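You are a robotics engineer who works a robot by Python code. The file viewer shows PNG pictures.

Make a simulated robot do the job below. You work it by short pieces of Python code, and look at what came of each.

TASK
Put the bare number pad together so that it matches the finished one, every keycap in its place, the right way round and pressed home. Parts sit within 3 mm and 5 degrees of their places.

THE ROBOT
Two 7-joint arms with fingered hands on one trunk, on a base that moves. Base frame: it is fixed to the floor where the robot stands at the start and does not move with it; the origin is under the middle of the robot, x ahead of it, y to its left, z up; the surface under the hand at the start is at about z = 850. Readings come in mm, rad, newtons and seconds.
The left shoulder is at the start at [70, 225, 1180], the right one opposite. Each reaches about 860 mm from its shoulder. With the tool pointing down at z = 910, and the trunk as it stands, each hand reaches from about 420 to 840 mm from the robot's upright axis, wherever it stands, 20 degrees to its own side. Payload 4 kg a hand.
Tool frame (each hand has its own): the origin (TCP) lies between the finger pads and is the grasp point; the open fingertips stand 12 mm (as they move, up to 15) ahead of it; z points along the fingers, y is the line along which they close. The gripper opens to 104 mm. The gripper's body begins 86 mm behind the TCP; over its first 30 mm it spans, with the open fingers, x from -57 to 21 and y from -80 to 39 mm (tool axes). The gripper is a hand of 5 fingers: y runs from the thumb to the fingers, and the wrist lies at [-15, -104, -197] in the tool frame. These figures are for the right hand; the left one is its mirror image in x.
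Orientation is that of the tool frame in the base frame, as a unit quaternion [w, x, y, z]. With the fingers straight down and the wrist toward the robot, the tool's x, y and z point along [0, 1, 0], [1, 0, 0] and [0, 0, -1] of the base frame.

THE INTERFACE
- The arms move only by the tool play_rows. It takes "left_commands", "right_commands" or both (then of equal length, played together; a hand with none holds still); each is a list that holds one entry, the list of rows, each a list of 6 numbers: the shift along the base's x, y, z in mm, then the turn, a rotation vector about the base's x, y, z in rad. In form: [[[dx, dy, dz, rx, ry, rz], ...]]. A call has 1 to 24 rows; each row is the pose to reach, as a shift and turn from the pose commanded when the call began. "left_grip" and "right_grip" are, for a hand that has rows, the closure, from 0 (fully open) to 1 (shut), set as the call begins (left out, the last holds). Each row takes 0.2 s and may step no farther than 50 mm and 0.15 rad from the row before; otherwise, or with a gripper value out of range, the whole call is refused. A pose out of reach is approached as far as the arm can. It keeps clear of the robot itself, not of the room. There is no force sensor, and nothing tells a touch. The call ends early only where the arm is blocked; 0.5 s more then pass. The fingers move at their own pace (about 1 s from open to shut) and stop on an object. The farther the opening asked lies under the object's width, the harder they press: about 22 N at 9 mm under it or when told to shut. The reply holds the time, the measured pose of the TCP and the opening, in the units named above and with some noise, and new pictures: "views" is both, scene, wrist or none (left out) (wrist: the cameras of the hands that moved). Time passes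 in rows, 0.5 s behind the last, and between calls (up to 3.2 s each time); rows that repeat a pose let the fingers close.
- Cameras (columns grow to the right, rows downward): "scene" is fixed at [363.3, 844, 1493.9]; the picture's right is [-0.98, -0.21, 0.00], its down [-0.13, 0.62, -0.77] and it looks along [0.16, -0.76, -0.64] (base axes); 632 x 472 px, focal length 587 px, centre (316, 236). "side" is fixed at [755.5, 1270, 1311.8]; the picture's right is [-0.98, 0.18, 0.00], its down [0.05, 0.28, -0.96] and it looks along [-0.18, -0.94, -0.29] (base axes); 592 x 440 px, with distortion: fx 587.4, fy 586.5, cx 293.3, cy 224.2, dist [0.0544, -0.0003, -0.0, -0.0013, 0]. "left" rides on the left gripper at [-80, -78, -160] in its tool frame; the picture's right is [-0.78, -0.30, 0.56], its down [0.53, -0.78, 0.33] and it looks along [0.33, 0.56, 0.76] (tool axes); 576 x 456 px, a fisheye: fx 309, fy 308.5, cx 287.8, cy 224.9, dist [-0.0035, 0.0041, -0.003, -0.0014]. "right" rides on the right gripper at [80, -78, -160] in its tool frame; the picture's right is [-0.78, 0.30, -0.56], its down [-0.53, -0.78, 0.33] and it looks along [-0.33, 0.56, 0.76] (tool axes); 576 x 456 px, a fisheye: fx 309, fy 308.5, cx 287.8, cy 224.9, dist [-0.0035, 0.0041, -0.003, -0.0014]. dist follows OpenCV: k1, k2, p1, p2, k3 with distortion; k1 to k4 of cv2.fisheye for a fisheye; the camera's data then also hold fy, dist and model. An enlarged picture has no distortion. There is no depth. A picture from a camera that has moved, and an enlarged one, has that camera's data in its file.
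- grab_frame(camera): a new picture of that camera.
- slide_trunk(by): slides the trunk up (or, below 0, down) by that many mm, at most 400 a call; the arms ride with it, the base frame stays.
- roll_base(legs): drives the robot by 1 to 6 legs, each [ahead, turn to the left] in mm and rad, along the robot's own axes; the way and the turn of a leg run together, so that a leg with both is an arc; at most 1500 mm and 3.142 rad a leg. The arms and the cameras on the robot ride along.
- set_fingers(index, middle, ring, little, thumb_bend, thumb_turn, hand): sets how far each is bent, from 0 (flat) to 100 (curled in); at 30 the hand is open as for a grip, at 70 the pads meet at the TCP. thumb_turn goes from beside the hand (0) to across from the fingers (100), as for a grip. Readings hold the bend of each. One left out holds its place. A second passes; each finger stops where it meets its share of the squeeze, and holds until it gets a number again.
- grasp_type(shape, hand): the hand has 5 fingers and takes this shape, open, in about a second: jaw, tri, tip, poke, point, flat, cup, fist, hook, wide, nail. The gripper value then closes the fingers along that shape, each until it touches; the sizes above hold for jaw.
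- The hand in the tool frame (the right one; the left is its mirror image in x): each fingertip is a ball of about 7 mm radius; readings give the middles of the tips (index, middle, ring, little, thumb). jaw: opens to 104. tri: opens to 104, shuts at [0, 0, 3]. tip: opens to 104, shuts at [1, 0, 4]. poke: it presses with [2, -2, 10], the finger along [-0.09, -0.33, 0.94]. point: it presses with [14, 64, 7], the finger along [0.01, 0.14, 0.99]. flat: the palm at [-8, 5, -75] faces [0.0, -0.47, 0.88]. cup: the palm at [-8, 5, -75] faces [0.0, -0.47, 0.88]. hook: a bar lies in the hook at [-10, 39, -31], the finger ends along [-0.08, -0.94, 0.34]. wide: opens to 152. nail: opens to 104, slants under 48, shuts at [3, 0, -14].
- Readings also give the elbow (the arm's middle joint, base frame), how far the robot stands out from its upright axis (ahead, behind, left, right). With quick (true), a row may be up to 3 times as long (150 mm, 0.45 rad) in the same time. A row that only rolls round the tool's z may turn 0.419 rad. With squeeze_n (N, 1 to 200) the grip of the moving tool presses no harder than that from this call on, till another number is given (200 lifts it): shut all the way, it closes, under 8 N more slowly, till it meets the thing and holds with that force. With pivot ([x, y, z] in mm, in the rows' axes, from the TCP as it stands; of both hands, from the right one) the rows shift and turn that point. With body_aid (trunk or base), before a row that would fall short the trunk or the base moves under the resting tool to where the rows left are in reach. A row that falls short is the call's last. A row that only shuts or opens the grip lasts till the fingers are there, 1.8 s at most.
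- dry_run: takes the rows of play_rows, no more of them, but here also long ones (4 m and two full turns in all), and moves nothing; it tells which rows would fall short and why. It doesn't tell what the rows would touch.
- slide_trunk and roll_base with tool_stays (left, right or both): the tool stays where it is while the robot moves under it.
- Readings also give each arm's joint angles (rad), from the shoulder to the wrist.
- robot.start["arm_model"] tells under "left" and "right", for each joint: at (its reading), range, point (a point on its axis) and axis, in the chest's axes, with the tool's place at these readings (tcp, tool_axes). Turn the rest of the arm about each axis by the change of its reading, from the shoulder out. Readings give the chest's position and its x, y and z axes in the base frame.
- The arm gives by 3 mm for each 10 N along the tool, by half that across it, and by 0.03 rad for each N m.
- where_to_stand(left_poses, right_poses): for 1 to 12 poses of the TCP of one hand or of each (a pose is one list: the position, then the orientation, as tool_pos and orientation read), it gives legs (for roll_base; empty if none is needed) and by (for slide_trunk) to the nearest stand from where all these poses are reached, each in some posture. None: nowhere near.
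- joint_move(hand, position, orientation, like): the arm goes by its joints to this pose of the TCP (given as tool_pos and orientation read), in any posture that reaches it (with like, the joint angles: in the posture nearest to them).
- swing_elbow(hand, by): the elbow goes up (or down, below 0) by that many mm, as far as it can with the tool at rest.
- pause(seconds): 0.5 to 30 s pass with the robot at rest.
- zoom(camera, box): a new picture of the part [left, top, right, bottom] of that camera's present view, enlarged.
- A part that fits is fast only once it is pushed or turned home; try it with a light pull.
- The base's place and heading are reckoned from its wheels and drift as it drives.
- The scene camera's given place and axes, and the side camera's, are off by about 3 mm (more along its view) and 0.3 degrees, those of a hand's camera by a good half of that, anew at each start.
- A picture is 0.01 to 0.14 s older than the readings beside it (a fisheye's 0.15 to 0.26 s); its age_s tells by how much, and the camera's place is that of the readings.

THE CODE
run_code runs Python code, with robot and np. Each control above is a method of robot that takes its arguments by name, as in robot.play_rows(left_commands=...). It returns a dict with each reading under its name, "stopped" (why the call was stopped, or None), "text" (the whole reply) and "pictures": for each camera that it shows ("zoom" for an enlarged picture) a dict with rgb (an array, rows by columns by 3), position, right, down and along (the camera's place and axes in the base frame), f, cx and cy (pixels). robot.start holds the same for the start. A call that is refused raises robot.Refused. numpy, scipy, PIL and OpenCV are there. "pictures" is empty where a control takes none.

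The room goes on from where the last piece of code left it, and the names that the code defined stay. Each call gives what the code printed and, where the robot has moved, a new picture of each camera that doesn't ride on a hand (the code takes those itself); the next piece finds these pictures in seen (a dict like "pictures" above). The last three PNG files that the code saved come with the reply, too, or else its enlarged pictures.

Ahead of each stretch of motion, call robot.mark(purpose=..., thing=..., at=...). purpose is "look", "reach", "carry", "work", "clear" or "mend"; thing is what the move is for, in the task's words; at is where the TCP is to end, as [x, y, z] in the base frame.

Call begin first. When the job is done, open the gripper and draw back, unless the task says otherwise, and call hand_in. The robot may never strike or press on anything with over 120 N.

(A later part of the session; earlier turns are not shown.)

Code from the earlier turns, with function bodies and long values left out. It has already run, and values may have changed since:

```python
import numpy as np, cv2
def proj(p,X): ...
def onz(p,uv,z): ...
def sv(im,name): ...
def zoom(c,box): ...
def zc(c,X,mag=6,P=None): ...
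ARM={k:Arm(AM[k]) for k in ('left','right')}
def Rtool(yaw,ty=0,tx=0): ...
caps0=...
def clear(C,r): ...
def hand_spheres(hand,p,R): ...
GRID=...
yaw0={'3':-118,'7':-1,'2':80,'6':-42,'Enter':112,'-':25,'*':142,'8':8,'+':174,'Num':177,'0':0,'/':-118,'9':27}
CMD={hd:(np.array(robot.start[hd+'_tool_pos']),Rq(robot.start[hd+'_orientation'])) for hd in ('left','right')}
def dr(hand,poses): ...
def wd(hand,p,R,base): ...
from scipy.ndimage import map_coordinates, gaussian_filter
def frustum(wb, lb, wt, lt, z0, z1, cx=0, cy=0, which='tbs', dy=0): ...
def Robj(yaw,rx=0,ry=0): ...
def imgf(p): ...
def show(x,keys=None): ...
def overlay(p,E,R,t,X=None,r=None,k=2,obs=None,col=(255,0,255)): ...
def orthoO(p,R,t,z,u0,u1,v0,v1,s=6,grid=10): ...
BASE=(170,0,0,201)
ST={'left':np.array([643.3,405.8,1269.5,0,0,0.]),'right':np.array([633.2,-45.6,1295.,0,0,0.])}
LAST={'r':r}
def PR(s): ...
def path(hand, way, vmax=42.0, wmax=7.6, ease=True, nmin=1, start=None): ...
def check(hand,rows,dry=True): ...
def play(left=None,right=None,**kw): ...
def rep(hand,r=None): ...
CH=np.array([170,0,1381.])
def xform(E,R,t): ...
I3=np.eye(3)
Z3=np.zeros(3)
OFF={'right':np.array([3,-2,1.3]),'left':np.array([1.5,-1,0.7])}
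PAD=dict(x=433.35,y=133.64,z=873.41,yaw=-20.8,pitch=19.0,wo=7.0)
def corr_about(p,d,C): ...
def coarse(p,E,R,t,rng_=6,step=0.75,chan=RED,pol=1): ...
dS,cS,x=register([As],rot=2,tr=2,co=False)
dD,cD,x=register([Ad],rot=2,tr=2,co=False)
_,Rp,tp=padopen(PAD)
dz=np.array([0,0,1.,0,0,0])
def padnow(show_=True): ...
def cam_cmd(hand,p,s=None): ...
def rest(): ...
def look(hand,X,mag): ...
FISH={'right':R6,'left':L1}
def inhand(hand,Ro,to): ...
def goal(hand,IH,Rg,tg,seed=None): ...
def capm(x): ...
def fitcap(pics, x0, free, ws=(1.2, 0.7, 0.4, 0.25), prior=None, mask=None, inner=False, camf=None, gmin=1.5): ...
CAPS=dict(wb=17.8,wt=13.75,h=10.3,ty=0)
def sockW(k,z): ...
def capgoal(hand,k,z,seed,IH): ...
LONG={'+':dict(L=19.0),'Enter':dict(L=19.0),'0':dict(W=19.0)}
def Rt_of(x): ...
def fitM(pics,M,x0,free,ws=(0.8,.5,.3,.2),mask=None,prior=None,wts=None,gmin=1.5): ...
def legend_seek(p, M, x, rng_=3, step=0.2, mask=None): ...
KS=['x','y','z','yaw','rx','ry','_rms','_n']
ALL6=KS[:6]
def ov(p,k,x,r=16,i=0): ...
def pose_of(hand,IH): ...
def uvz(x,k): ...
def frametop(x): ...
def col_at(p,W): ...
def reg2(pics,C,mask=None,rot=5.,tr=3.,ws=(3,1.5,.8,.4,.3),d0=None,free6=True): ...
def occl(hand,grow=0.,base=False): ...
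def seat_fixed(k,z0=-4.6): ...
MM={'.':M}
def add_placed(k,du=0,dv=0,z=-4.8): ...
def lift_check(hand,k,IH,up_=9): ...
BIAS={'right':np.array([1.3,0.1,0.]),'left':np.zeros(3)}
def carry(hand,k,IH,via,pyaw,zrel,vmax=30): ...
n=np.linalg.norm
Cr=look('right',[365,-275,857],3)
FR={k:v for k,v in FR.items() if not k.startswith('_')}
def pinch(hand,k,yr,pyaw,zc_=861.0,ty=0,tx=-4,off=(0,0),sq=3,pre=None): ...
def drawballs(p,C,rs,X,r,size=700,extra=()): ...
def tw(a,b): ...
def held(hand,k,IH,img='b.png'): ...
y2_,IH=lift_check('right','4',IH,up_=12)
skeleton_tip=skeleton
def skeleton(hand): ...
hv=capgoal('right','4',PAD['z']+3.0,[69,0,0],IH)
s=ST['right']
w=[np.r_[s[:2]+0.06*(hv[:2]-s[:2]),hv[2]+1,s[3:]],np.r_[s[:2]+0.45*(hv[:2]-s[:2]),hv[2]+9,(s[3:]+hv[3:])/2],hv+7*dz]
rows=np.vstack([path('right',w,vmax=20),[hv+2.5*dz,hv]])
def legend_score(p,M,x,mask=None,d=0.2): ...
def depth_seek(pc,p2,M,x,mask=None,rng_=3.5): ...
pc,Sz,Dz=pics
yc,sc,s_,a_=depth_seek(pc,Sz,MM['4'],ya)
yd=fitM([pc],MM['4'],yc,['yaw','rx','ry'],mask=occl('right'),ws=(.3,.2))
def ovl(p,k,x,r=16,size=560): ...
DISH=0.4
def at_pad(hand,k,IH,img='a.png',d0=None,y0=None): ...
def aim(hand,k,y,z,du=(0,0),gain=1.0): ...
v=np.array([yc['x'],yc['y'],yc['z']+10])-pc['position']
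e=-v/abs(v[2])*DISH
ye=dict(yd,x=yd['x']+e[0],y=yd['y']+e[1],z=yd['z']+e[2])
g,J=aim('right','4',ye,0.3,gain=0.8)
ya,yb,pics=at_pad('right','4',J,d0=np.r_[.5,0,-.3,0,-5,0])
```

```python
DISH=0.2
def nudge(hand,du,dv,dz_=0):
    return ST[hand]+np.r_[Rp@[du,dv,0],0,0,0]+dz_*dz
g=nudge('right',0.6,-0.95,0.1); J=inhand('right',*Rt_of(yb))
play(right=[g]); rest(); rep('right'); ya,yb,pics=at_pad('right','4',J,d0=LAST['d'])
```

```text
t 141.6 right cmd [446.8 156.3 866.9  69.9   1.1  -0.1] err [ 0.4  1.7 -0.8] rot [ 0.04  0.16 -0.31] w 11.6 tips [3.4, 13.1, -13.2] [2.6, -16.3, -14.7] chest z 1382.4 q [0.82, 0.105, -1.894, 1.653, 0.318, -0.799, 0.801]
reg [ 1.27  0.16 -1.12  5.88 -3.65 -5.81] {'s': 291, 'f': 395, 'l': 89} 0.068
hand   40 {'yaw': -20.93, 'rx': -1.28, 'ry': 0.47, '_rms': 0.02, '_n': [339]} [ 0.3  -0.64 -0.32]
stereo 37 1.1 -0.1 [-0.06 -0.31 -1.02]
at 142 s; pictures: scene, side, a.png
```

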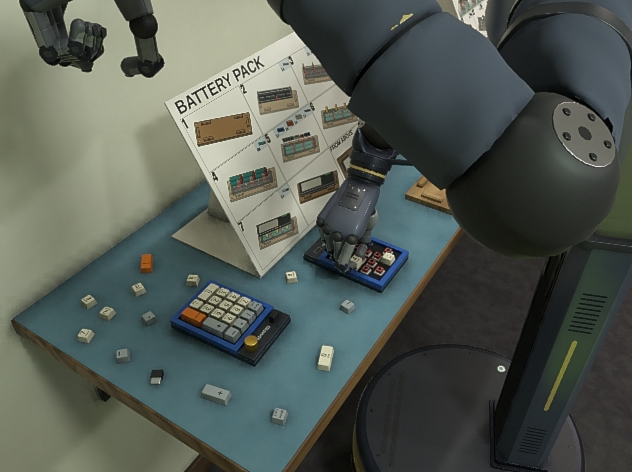

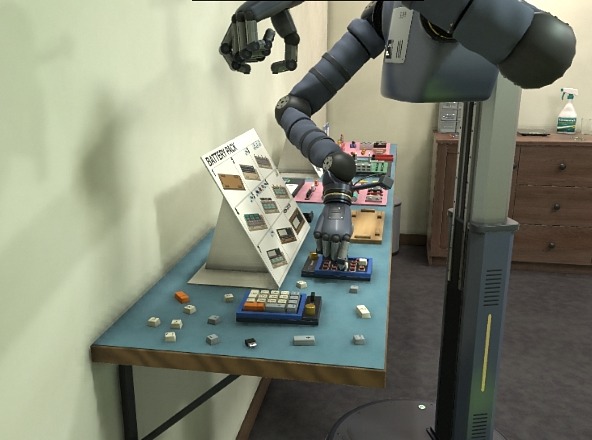

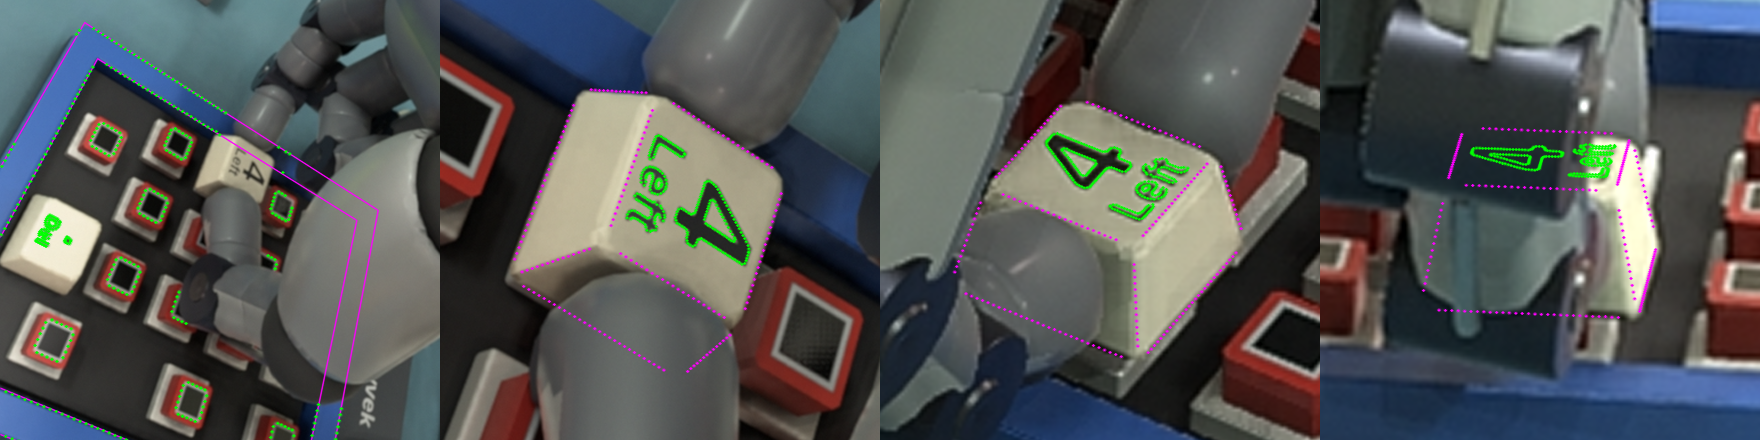

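```python
X=np.array([yb['x'],yb['y'],yb['z']+5]); P=cam_cmd('right',FISH['right']); u,v=proj(P,X)[0]; cR=lambda p:corr_about(p,LAST['d'],X); mk=occl('right')
for du,dv,w in [(0,0,96),(1,0,96),(0,1,96),(3,2,96),(-6,4,96),(10,-8,96),(0,0,100),(0,0,110),(0,0,128),(0,0,80),(0,0,60)]:
    h_=w*456/576; z=zoom('right',[u+du-w/2,v+dv-h_/2,u+du+w/2,v+dv+h_/2]); raw=z; pc=cR(cam_cmd('right',z))
    yy=fitM([pc],MM['4'],yb,ALL6,mask=mk); print(du,dv,w,z['rgb'].shape,round(z['f'],1),z.get('fy'),round(z['cx'],1),round(z['cy'],1),z.get('model'),uvz(yy,'4'),show(yy,KS[3:7]))
sv(raw['rgb'],'a.png')
```

```text
0 0 96 (576, 576, 3) 1778.3 None 268.4 -59.4 None [ 0.3  -0.63 -0.33] {'yaw': -20.94, 'rx': -1.28, 'ry': 0.49, '_rms': 0.02}
1 0 96 (576, 576, 3) 1778.3 None 262.0 -59.4 None [ 0.27 -0.63 -0.35] {'yaw': -20.93, 'rx': -1.32, 'ry': 0.61, '_rms': 0.02}
0 1 96 (576, 576, 3) 1778.3 None 268.4 -65.4 None [ 0.29 -0.64 -0.34] {'yaw': -20.9, 'rx': -1.35, 'ry': 0.57, '_rms': 0.02}
3 2 96 (576, 576, 3) 1773.4 None 250.2 -71.1 None [ 0.3  -0.63 -0.3 ] {'yaw': -20.92, 'rx': -1.31, 'ry': 0.58, '_rms': 0.02}
-6 4 96 (576, 576, 3) 1773.4 None 304.8 -82.6 None [ 0.3  -0.62 -0.3 ] {'yaw': -20.94, 'rx': -1.29, 'ry': 0.54, '_rms': 0.02}
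10 -8 96 (576, 576, 3) 1785.7 None 207.2 -13.0 None [ 0.34 -0.64 -0.26] {'yaw': -20.95, 'rx': -1.28, 'ry': 0.49, '_rms': 0.02}
0 0 100 (576, 576, 3) 1703.1 None 269.1 -42.4 None [ 0.29 -0.61 -0.33] {'yaw': -20.92, 'rx': -1.27, 'ry': 0.51, '_rms': 0.02}
0 0 110 (576, 576, 3) 1542.2 None 270.6 -12.9 None [ 0.25 -0.6  -0.46] {'yaw': -20.93, 'rx': -1.23, 'ry': 0.3, '_rms': 0.02}
0 0 128 (576, 576, 3) 1311.5 None 272.9 28.8 None [ 0.35 -0.63 -0.35] {'yaw': -20.96, 'rx': -1.18, 'ry': 0.12, '_rms': 0.02}
0 0 80 (576, 576, 3) 2148.7 None 264.8 -125.0 None [ 0.3  -0.63 -0.33] {'yaw': -20.97, 'rx': -1.3, 'ry': 0.49, '_rms': 0.03}
0 0 60 (576, 576, 3) 2148.7 None 264.8 -121.6 None [ 0.3  -0.59 -0.38] {'yaw': -20.98, 'rx': -1.23, 'ry': 0.35, '_rms': 0.03}
at 142 s; pictures: a.png
```

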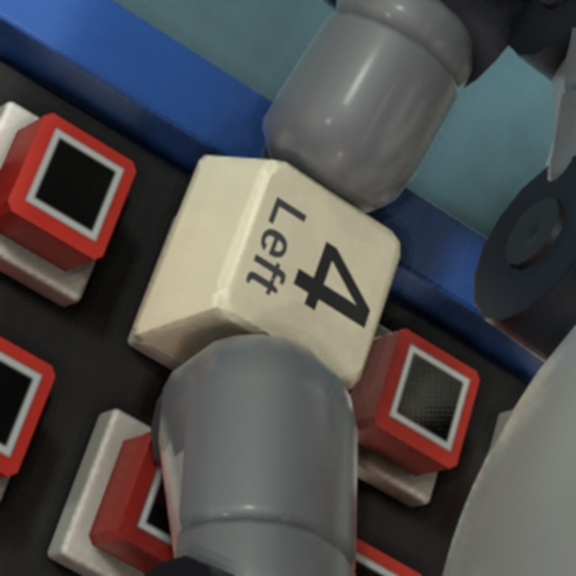

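```python
def seated(hand,k,img='a.png',zs=np.arange(-5.2,3,0.1),rng_=0.5,use_hand=True):
    # height of a cap on its socket, from its legend in the hand and scene cameras
    M=MM[k]; X=sockW(k,PAD['z']+2); mk=occl(hand); Sz=cS(zc('scene',X,6)); Dz=cD(zc('side',X,6)); ps=[Sz]
    if use_hand:
        Ch=look(hand,X,6); Ph=look(hand,(X+tp)/2-[0,0,4],2.2); Pm=look(hand,X-[0,0,3],3.6)
        d,cR,cnt,rms,obs=reg2([Ph,Pm],X,mask=mk,d0=LAST.get('d')); pc=cR(Ch); ps=[pc,Sz]; print('reg',d.round(2),cnt,round(rms,3)); LAST['d']=d
    best=None
    for z in zs:
        for a in np.arange(-rng_,rng_+.01,0.25):
            for b in np.arange(-rng_,rng_+.01,0.25):
                t=sockW(k,PAD['z']+z)+Rp@[a,b,0]; x=dict(x=t[0],y=t[1],z=t[2],yaw=PAD['yaw'],rx=0,ry=0); sc=[legend_score(p,M,x)[0] for p in ps]
                if best is None or sum(sc)>best[0]: best=(sum(sc),x,sc)
    x=best[1]; print('legend',np.round(best[2]),uvz(x,k))
    sv(np.hstack([ovl(p,k,x,22,520) for p in ps+[Dz]]),img); return x,ps
robot.mark(purpose='clear',thing='keycap 4',at=[float(v) for v in ST['right'][:3]])
play(right=[ST['right']],right_grip=0.81,squeeze_n=200); rest(); rep('right'); x,ps=seated('right','4')
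```

```text
t 143.4 right cmd [446.8 156.3 866.9  69.9   1.1  -0.1] err [ 0.4  1.7 -0.8] rot [ 0.04  0.16 -0.31] w 20.3 tips [2.3, 16.9, -14.6] [2.9, -18.1, -15.3] chest z 1382.4 q [0.82, 0.105, -1.894, 1.653, 0.318, -0.799, 0.801]
reg [ 1.4   0.13 -1.17  5.77 -3.53 -6.07] {'s': 290, 'f': 419, 'l': 80} 0.07
legend [40. 37.] [ 0.    0.25 -5.2 ]
at 143 s; pictures: scene, side, a.png
```

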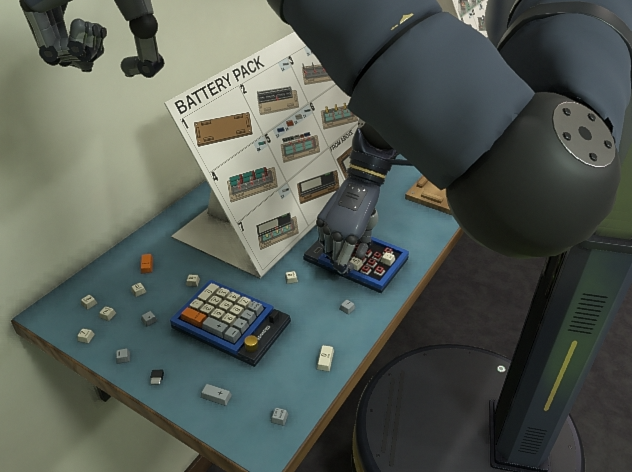

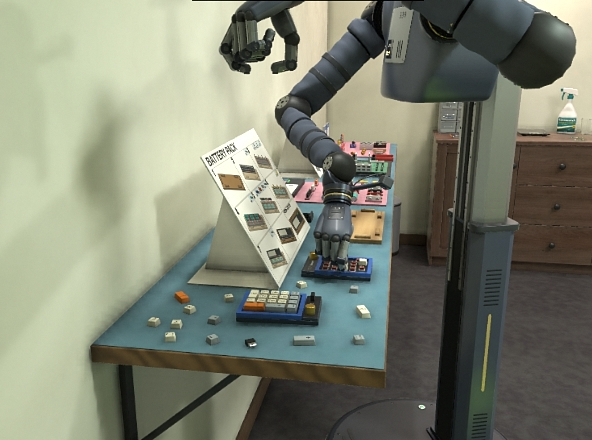

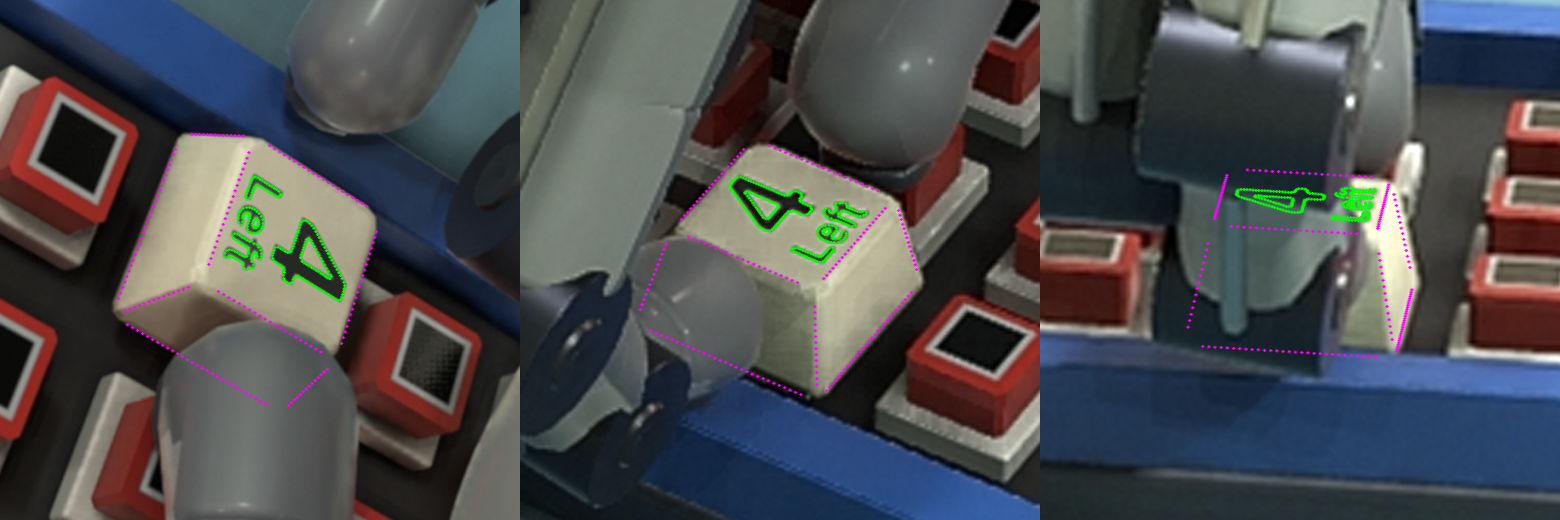

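```python
NAILZ=-5.5
def press(hand,k,over=3.8,top=5.3,lift=24,du=(0,0)):
    s=ST[hand].copy(); d=LAST['d']; R=Rtool(*s[3:]); sx=1 if hand=='right' else -1
    c=sockW(k,PAD['z']+top)+Rp@[du[0],du[1],0]-R@[3.0*sx,0,NAILZ]+OFF[hand]-d[:3]; g=np.r_[c,s[3:]]
    robot.mark(purpose='work',thing='keycap '+k,at=[float(v) for v in g[:3]])
    if s[2]<g[2]+2.5: play(**{hand:[np.r_[s[:2],(s[2]+g[2]+3)/2,s[3:]],g+3*dz]})
    play(**{hand:[g+3*dz,g+2*dz,g-0.4*over*dz,g-over*dz,g-over*dz],hand+'_grip':0.96}); rep(hand)
    robot.mark(purpose='clear',thing='keycap '+k,at=[float(v) for v in (g+lift*dz)[:3]])
    play(**{hand:[g+0.2*lift*dz,g+0.75*lift*dz,g+lift*dz],hand+'_grip':0.73})
press('right','4'); rest(); x,ps=seated('right','4',zs=np.arange(-6,-2,0.1)); sv(np.hstack([seat_fixed('4'),seat_fixed('.')]),'b.png')
```

```text
t 146.4 right cmd [446.9 155.6 868.6  69.9   1.1  -0.1] err [-0.2  0.3  0.8] rot [ 0.15  0.14 -0.31] w 4.9 tips [4.2, 8.4, -14.6] [2.1, -9.9, -14.0] chest z 1383.5 q [0.836, 0.108, -1.902, 1.667, 0.321, -0.801, 0.815]
reg [ 1.24 -0.54  0.22  4.78 -1.79 -6.38] {'s': 376, 'f': 526, 'l': 146} 0.074
legend [40. 38.] [-0.25  0.25 -4.7 ]
4 height over the frame foot 7.27
. height over the frame foot 7.19
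at 148 s; pictures: scene, side, a.png, b.png
```

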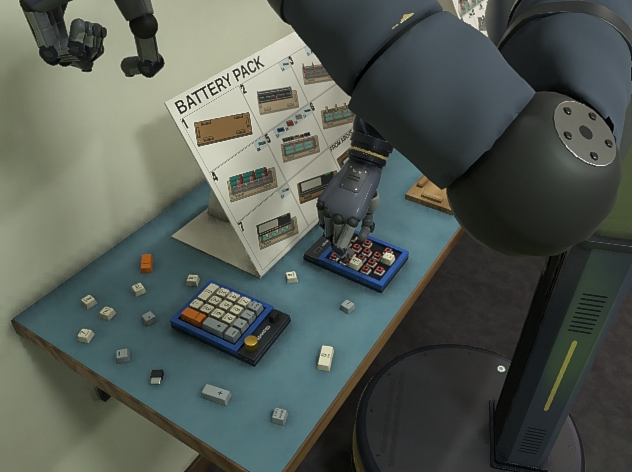

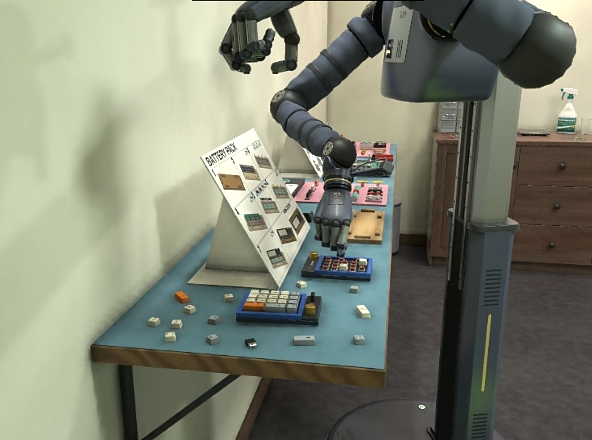

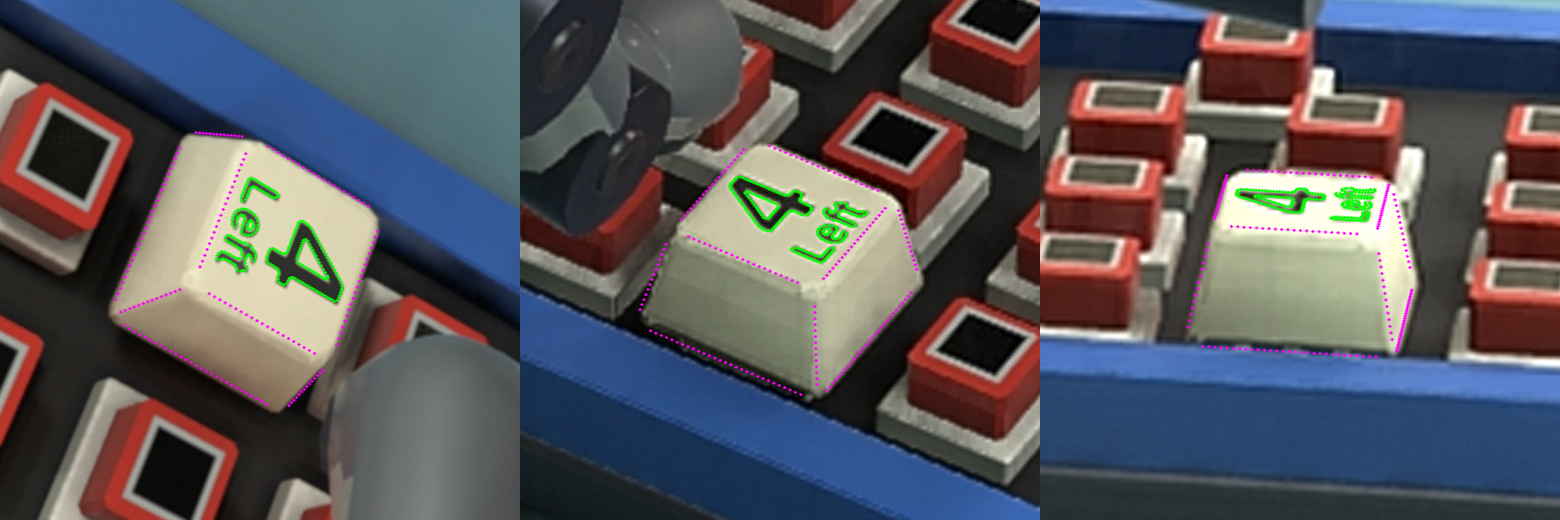

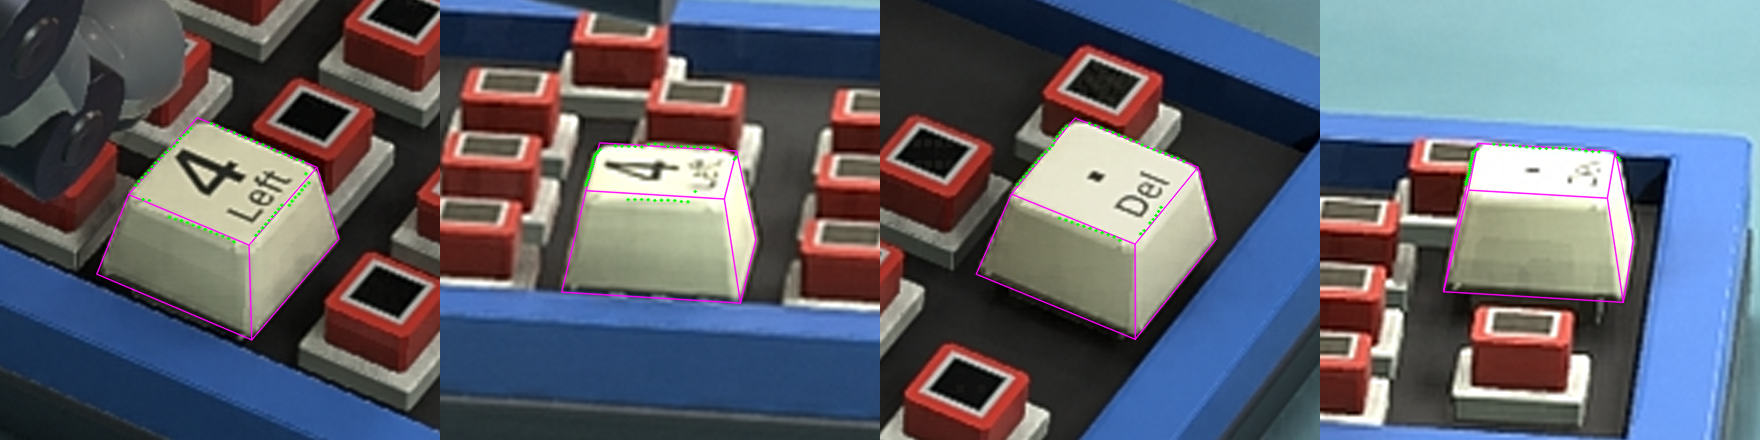

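```python
DISH=0.0
def press(hand,k,over=7.0,top=5.3,lift=24,du=(0,0),grip=0.73):
    s=ST[hand].copy(); d=LAST['d'].copy(); d[2]=np.clip(d[2],-1,1)*0.5; R=Rtool(*s[3:]); sx=1 if hand=='right' else -1
    c=sockW(k,PAD['z']+top)+Rp@[du[0],du[1],0]-R@[3.0*sx,-0.5,NAILZ]+OFF[hand]-d[:3]; g=np.r_[c,s[3:]]
    robot.mark(purpose='work',thing='keycap '+k,at=[float(v) for v in g[:3]])
    if s[2]<g[2]+2.5: play(**{hand:[np.r_[s[:2],(s[2]+g[2]+3)/2,s[3:]],g+3*dz]}); s=ST[hand]
    play(**{hand:[g+(s[2]-g[2])*0.75*dz,g+2*dz,g-0.4*over*dz,g-over*dz,g-over*dz],hand+'_grip':0.96}); rep(hand)
    if lift:
        robot.mark(purpose='clear',thing='keycap '+k,at=[float(v) for v in (g+lift*dz)[:3]])
        play(**{hand:[g+1*dz,g+0.65*lift*dz,g+lift*dz]})
    return g
g=press('right','4',lift=0)
X=sockW('4',PAD['z']+6); sv(np.hstack([drawballs(p,[],[],X,28,size=600) for p in (look('right',X,6),cD(zc('side',X,6)),cS(zc('scene',X,6)))]),'a.png')
```

```text
t 149.4 right cmd [447.2 156.7 864.1  69.9   1.1  -0.1] err [0.7 0.4 4.4] rot [ 0.15  0.14 -0.2 ] w 10.2 tips [3.1, 12.0, -12.4] [1.8, -14.1, -14.0] chest z 1382.2 q [0.838, 0.103, -1.908, 1.656, 0.321, -0.794, 0.819]
at 149 s; pictures: scene, side, a.png
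```

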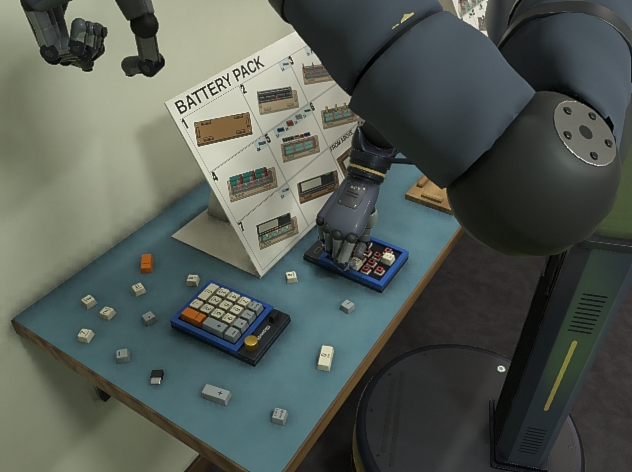

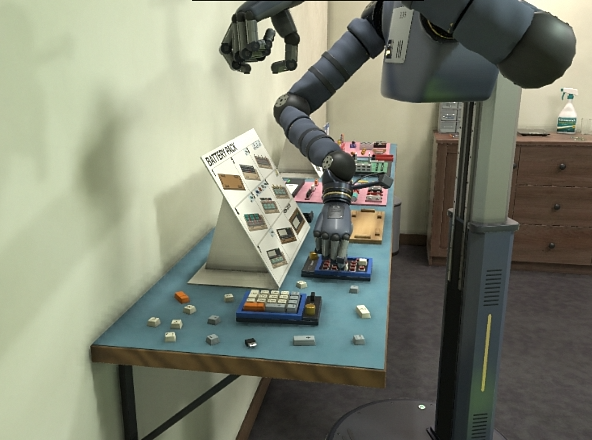

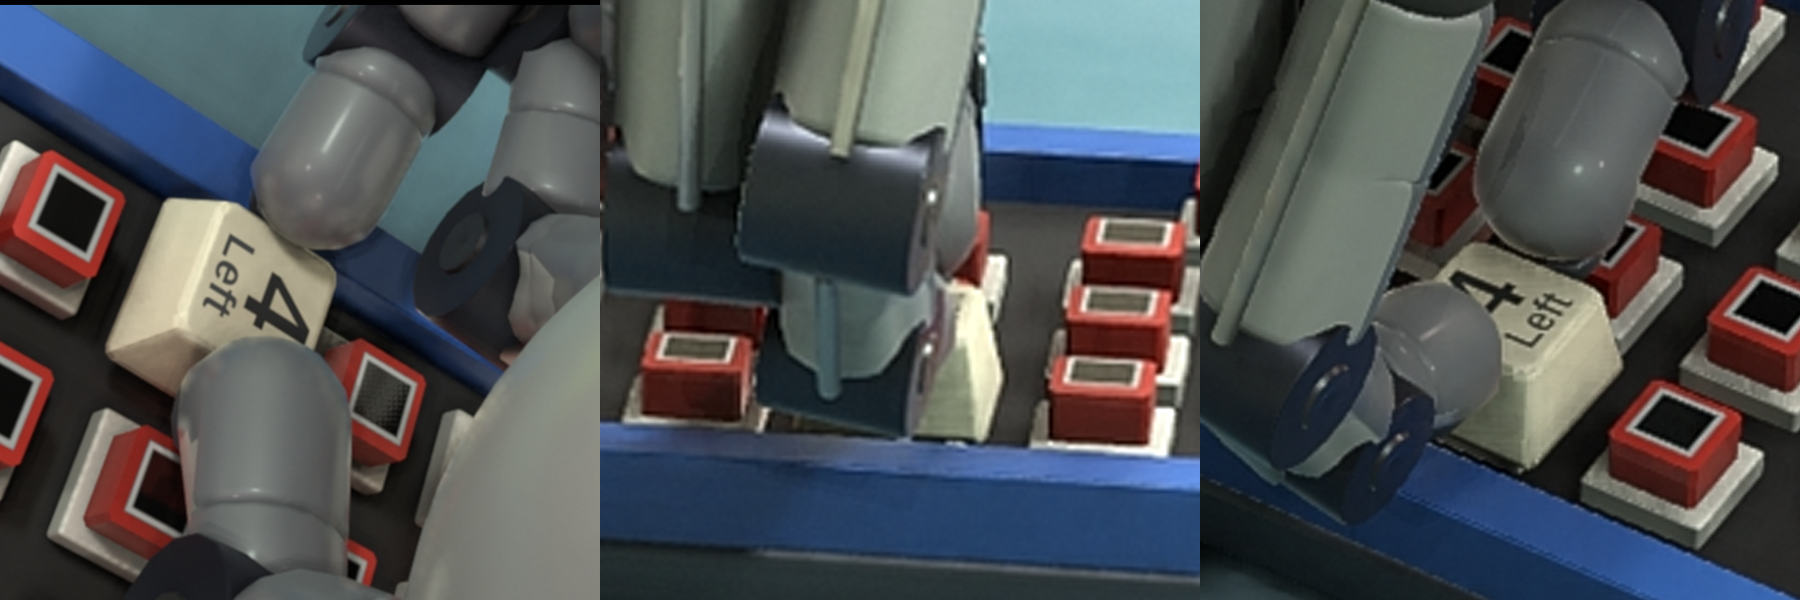

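```python
robot.mark(purpose='clear',thing='keycap 4',at=[float(v) for v in (g+26*dz)[:3]])
play(right=[g+1*dz,g+16*dz,g+26*dz],right_grip=0.8); rest(); rep('right')
x,ps=seated('right','4',zs=np.arange(-6,-2,0.1),img='b.png'); seat_fixed('4'); add_placed('4'); padnow()
def upm(x): return frustum(13.0,13.0,17.8,17.8,0.1,10.2),Robj(x['yaw']),np.array([x['x'],x['y'],x['z']])
uv=np.array([[666,521],[758,607]])/2; P1=onz(Cr,uv,861.2); print(P1, n(P1[0]-P1[1]), np.degrees(np.arctan2(*(P1[0]-P1[1])[1::-1])))
```

```text
t 151.0 right cmd [447.2 156.7 897.1  69.9   1.1  -0.1] err [-0.5  1.3  0.4] rot [ 0.04  0.16 -0.31] w 21.2 tips [3.3, 18.3, -13.6] [1.2, -17.8, -15.4] chest z 1381.9 q [0.876, 0.113, -1.881, 1.744, 0.361, -0.866, 0.813]
reg [ 1.76 -0.47 -0.21  5.6  -2.75 -6.28] {'s': 374, 'f': 515, 'l': 141} 0.065
legend [40. 38.] [-0.25  0.25 -4.7 ]
4 height over the frame foot 7.27
pad {'x': 433.33, 'y': 133.6, 'z': 873.41, 'yaw': -20.81, 'pitch': 19.0, 'wo': 7.0, '_rms': 0.06, '_n': [207, 254]}
[[ 373.99159223 -273.58265615  861.2       ]
 [ 388.2203555  -282.96966946  861.2       ]] 17.046223125938972 146.58632706829718
at 151 s; pictures: scene, side, b.png
```

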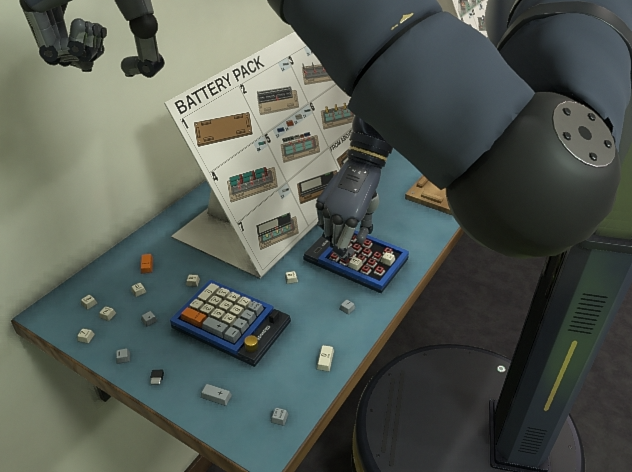

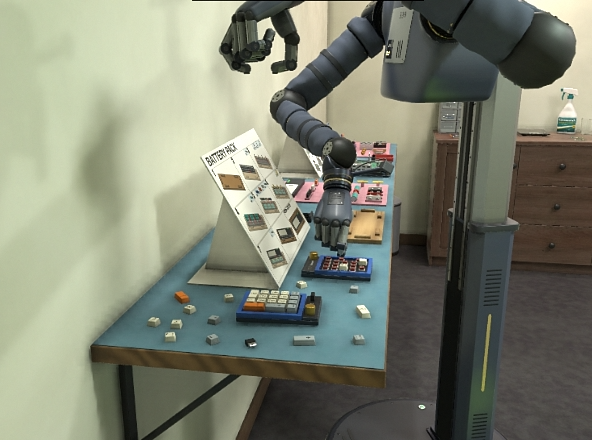

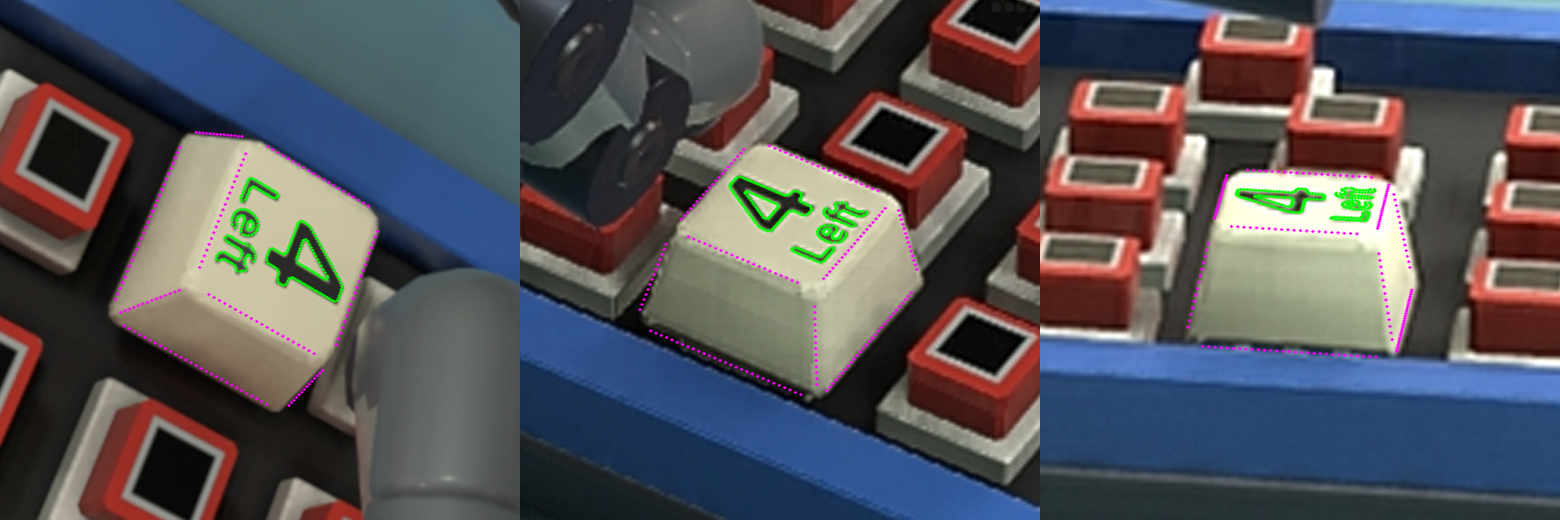

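```python
print(ARM['left'].lim.round(2).tolist()); print(BASE, CH)
ZG=844.
plan={'0':-21,'*':-111,'-':-21,'Num':-111,'/':-21,'+':-111,'6':-21,'8':-111,'2':-111,'3':69,'7':-21,'9':-21}
def wrap(a): return (a+180)%360-180
def pk(k,pl,z=ZG): 
    yw=pl+wrap(yaw0[k]+20.8); return np.r_[caps0[k],z,yw,0,0]
def pls(k,pl,z=868): return np.r_[sockW(k,z),pl,0,0]
for k,pl in plan.items():
    a=pk(k,pl); b=pls(k,pl); rows=[pk('0',-21,900),a+30*dz,a,a+40*dz,b+20*dz,b]
    t=dr('left',[PR(s) for s in rows]); 
    print(k,pl,'pick yaw',round(a[3]),np.round(clear(*hand_spheres('left',*PR(a)))),np.round(clear(*hand_spheres('left',*PR(b)))),'wd',round(wd('left',*PR(a),BASE)),round(wd('left',*PR(b),BASE)),' / '.join(t)[:330])
```

```text
[[-1.15, 2.97], [-0.4, 2.57], [-2.57, 2.57], [0.03, 2.51], [-2.86, 2.86], [-2.01, 2.01], [-3.0, 3.0]]
(170, 0, 0, 201) [ 170.    0. 1381.]
0 -21 pick yaw 0 [147. 374.] [116. 359.] wd 380 324 every row is in reach / left fingertips at the last pose, as now bent (base frame): [[423.0, 155.0, 883.0], [403.0, 174.0, 916.0], [406.0, 190.0, 924.0], [409.0, 201.0, 930.0], [382.0, 170.0, 884.0]]
* -111 pick yaw 52 [31. 90.] [ 53. 272.] wd 532 421 every row is in reach / left fingertips at the last pose, as now bent (base frame): [[455.0, 92.0, 883.0], [474.0, 111.0, 916.0], [491.0, 108.0, 924.0], [501.0, 105.0, 930.0], [471.0, 132.0, 884.0]]
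- -21 pick yaw 25 [ 85. 146.] [ 46. 283.] wd 534 350 every row is in reach / left fingertips at the last pose, as now bent (base frame): [[477.0, 83.0, 883.0], [457.0, 102.0, 916.0], [460.0, 119.0, 924.0], [463.0, 129.0, 930.0], [437.0, 99.0, 884.0]]
Num -111 pick yaw -273 [165. 302.] [ 53. 273.] wd 427 429 every row is in reach / left fingertips at the last pose, as now bent (base frame): [[469.0, 127.0, 883.0], [488.0, 146.0, 916.0], [504.0, 144.0, 924.0], [515.0, 141.0, 930.0], [484.0, 167.0, 884.0]]
/ -21 pick yaw -118 [102. 325.] [ 47. 283.] wd 442 348 every row is in reach / left fingertips at the last pose, as now bent (base frame): [[490.0, 119.0, 883.0], [471.0, 138.0, 916.0], [474.0, 154.0, 924.0], [477.0, 165.0, 930.0], [450.0, 134.0, 884.0]]
+ -111 pick yaw -276 [133. 216.] [ 78. 301.] wd 476 400 every row is in reach / left fingertips at the last pose, as now bent (base frame): [[422.0, 84.0, 883.0], [441.0, 103.0, 916.0], [457.0, 100.0, 924.0], [468.0, 97.0, 930.0], [437.0, 124.0, 884.0]]
6 -21 pick yaw -42 [53. 54.] [ 80. 321.] wd 584 334 every row is in reach / left fingertips at the last pose, as now bent (base frame): [[448.0, 115.0, 883.0], [429.0, 134.0, 916.0], [432.0, 150.0, 924.0], [435.0, 160.0, 930.0], [408.0, 130.0, 884.0]]
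8 -111 pick yaw -82 [ 38. 101.] [ 70. 291.] wd 576 413 every row is in reach / left fingertips at the last pose, as now bent (base frame): [[444.0, 116.0, 883.0], [463.0, 135.0, 916.0], [480.0, 133.0, 924.0], [490.0, 130.0, 930.0], [460.0, 156.0, 884.0]]
2 -111 pick yaw -10 [59. 57.] [103. 329.] wd 578 391 every row is in reach / left fingertips at the last pose, as now bent (base frame): [[409.0, 130.0, 883.0], [428.0, 149.0, 916.0], [444.0, 146.0, 924.0], [455.0, 143.0, 930.0], [424.0, 170.0, 884.0]]
3 69 pick yaw -28 [83. 13.] [112. 287.] wd 624 386 left hand would fall short: row 5, 6 (row 5: the arm would meet the other arm; short by 158.0 mm and 0.593 rad; the last pose is in reach with the trunk moved by 50.0 mm; with body_aid the robot looks for a place from which the rows are in reach) / left fingertips at the last pose, as now bent (base frame): [[421.0, 150.0, 883.0
7 -21 pick yaw -1 [99. 66.] [ 63. 302.] wd 590 342 every row is in reach / left fingertips at the last pose, as now bent (base frame): [[479.0, 143.0, 883.0], [460.0, 162.0, 916.0], [463.0, 179.0, 924.0], [466.0, 189.0, 930.0], [439.0, 159.0, 884.0]]
9 -21 pick yaw 27 [  6. 251.] [ 63. 302.] wd 401 341 left hand would fall short: row 2, 3 (row 2: the arm would meet the robot's body; short by 4.0 mm and 0.017 rad; another posture of the arm reaches the last pose; with body_aid the robot looks for a place from which the rows are in reach) / left fingertips at the last pose, as now bent (base frame): [[466.0, 108.0, 883.0], [446.
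at 151 s; pictures: scene, side
```

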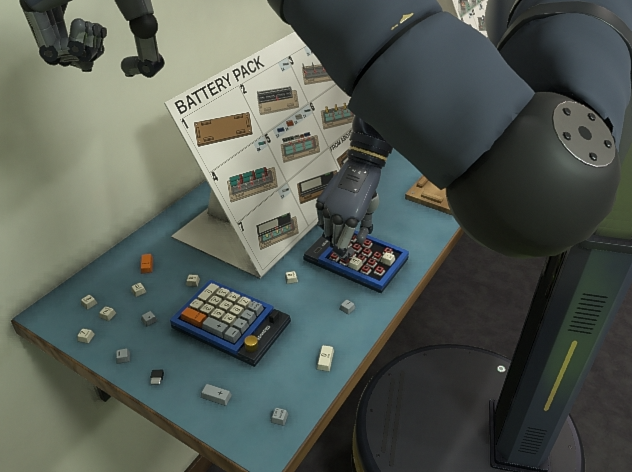

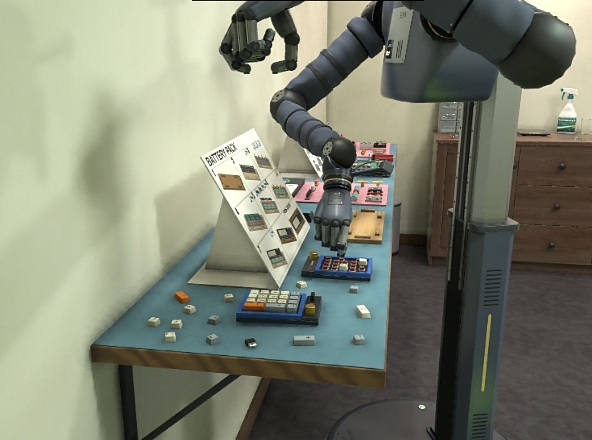

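```python
LOOSE={}; tiles=[]
for k in ['0','*','-','Num','/','+','6','8','2','3','7','9','Enter']:
    X=np.r_[caps0[k],856]; Sz=cS(zc('scene',X,6)); Dz=cD(zc('side',X,6)); x0=dict(x=X[0],y=X[1],z=851.2,yaw=yaw0[k],rx=0,ry=0,**CAPS,**LONG.get(k,{})); best=None
    for dy in (-6,0,6):
        yy=dict(x0,yaw=x0['yaw']+dy); s_,dx_,dy_=coarse(Sz,*capm(yy),rng_=5,step=.5,chan=None)
        if best is None or s_>best[0]: best=(s_,dict(yy,x=yy['x']+dx_,y=yy['y']+dy_))
    y1=fitcap([Sz],best[1],['x','y','yaw'],ws=(1.5,1,.6,.4)); y2=fitcap([Sz,Dz],y1,['x','y','z','yaw'],ws=(1.5,1,.6,.4))
    LOOSE[k]={a:b for a,b in y2.items() if a[0]!='_'}; print(k,show(y1,['x','y','yaw']),show(y2,['x','y','z','yaw','_rms','_n']))
    tiles.append(np.vstack([cv2.resize(ov(p,k,y2,24,i),(260,260),interpolation=cv2.INTER_AREA) for i,p in enumerate((Sz,Dz))]))
sv(np.vstack([np.hstack(tiles[:7]),np.hstack(tiles[7:]+[tiles[0]*0])]),'a.png')
```

```text
0 {'x': 456.13, 'y': 339.52, 'yaw': 0.74} {'x': 456.16, 'y': 339.91, 'z': 850.83, 'yaw': 0.64, '_rms': 0.05, '_n': [108, 169]}
* {'x': 721.94, 'y': 322.76, 'yaw': 142.54} {'x': 722.38, 'y': 322.17, 'z': 850.58, 'yaw': 142.71, '_rms': 0.12, '_n': [106, 103]}
- {'x': 728.28, 'y': 394.61, 'yaw': 25.82} {'x': 728.52, 'y': 394.3, 'z': 850.84, 'yaw': 25.7, '_rms': 0.08, '_n': [106, 103]}
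Num {'x': 494.64, 'y': 441.68, 'yaw': 176.29} {'x': 494.65, 'y': 441.58, 'z': 850.99, 'yaw': 176.24, '_rms': 0.08, '_n': [106, 106]}
/ {'x': 442.48, 'y': 238.75, 'yaw': -117.07} {'x': 442.55, 'y': 238.4, 'z': 850.84, 'yaw': -116.74, '_rms': 0.15, '_n': [106, 106]}
+ {'x': 582.9, 'y': 427.3, 'yaw': 171.78} {'x': 582.95, 'y': 427.08, 'z': 850.85, 'yaw': 171.75, '_rms': 0.09, '_n': [167, 140]}
6 {'x': 763.44, 'y': 269.68, 'yaw': -41.6} {'x': 763.7, 'y': 269.05, 'z': 850.22, 'yaw': -41.8, '_rms': 0.13, '_n': [94, 94]}
8 {'x': 688.78, 'y': 233.95, 'yaw': 6.96} {'x': 688.94, 'y': 233.63, 'z': 850.84, 'yaw': 7.14, '_rms': 0.06, '_n': [106, 106]}
2 {'x': 786.29, 'y': 326.15, 'yaw': 74.84} {'x': 787.13, 'y': 325.11, 'z': 850.53, 'yaw': 78.9, '_rms': 0.07, '_n': [73, 106]}
3 {'x': 825.18, 'y': 309.89, 'yaw': -117.58} {'x': 825.49, 'y': 309.43, 'z': 850.58, 'yaw': -116.65, '_rms': 0.15, '_n': [90, 101]}
7 {'x': 796.42, 'y': 371.52, 'yaw': -1.1} {'x': 796.82, 'y': 370.84, 'z': 850.29, 'yaw': -1.53, '_rms': 0.11, '_n': [94, 77]}
9 {'x': 539.55, 'y': 193.81, 'yaw': 25.16} {'x': 539.54, 'y': 193.93, 'z': 850.5, 'yaw': 24.78, '_rms': 0.08, '_n': [74, 106]}
Enter {'x': 776.26, 'y': 212.11, 'yaw': 112.1} {'x': 776.61, 'y': 211.55, 'z': 850.71, 'yaw': 111.99, '_rms': 0.13, '_n': [169, 169]}
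at 151 s; pictures: a.png
```

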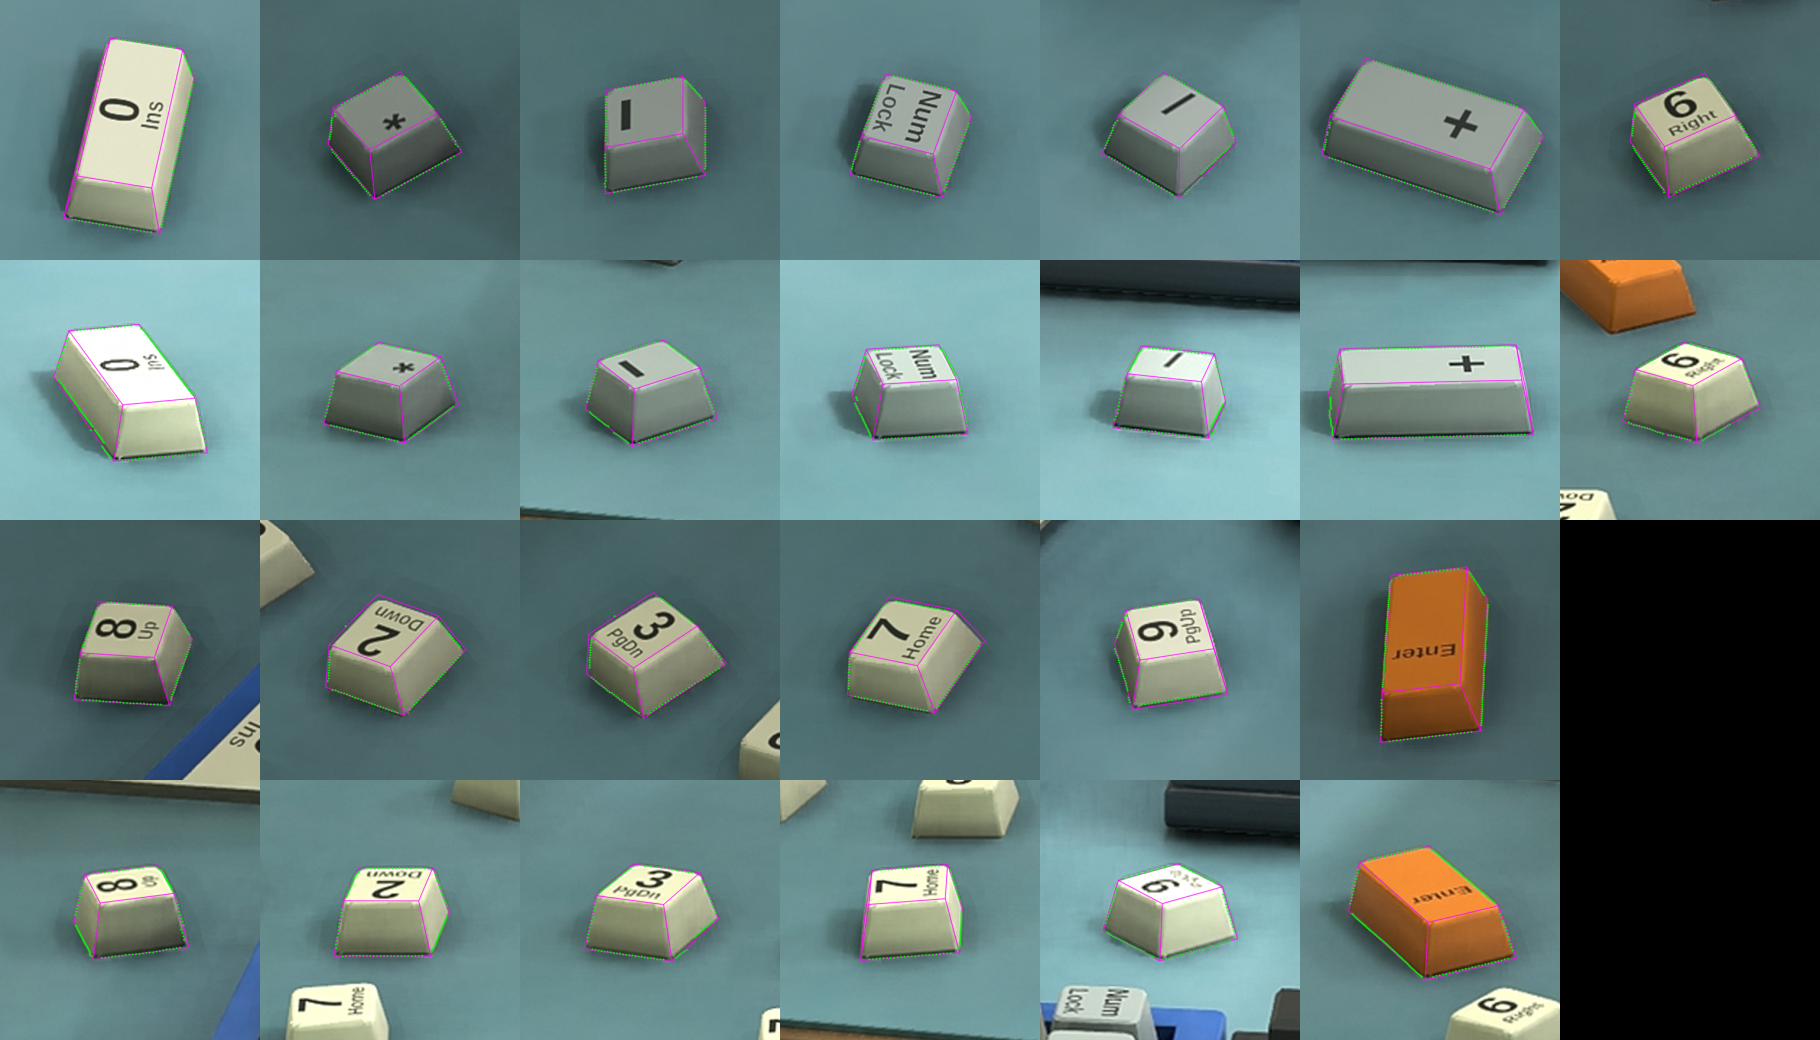

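```python
Fz=cS(zc('scene',[615,302,875],4.6)); Rf=Robj(162.8); 
A=orthoO(Fz,Rf,np.array([615,302,878.8]),0,-60,60,-62,100,5,0)
cells={}
for k,x in LOOSE.items():
    Sz=cS(zc('scene',[x['x'],x['y'],858],6)); R,t=Rt_of(x); W_=LONG.get(k,{}).get('W',0); L_=LONG.get(k,{}).get('L',0)
    cells[k]=orthoO(Sz,R,t,10.3,-9.5-W_/2,9.5+W_/2,-9.5-L_/2,9.5+L_/2,6,0)
B=np.zeros((A.shape[0],500,3),np.uint8)
for k,im in cells.items():
    c,r_=GRID[k]; cx=int(20+57+c*114); cy=int(200+57+(4-r_)*114); h_,w_=im.shape[:2]; B[cy-h_//2:cy-h_//2+h_,cx-w_//2:cx-w_//2+w_]=im
sv(np.hstack([A,B]),'a.png')
```

```text
at 151 s; pictures: a.png
```

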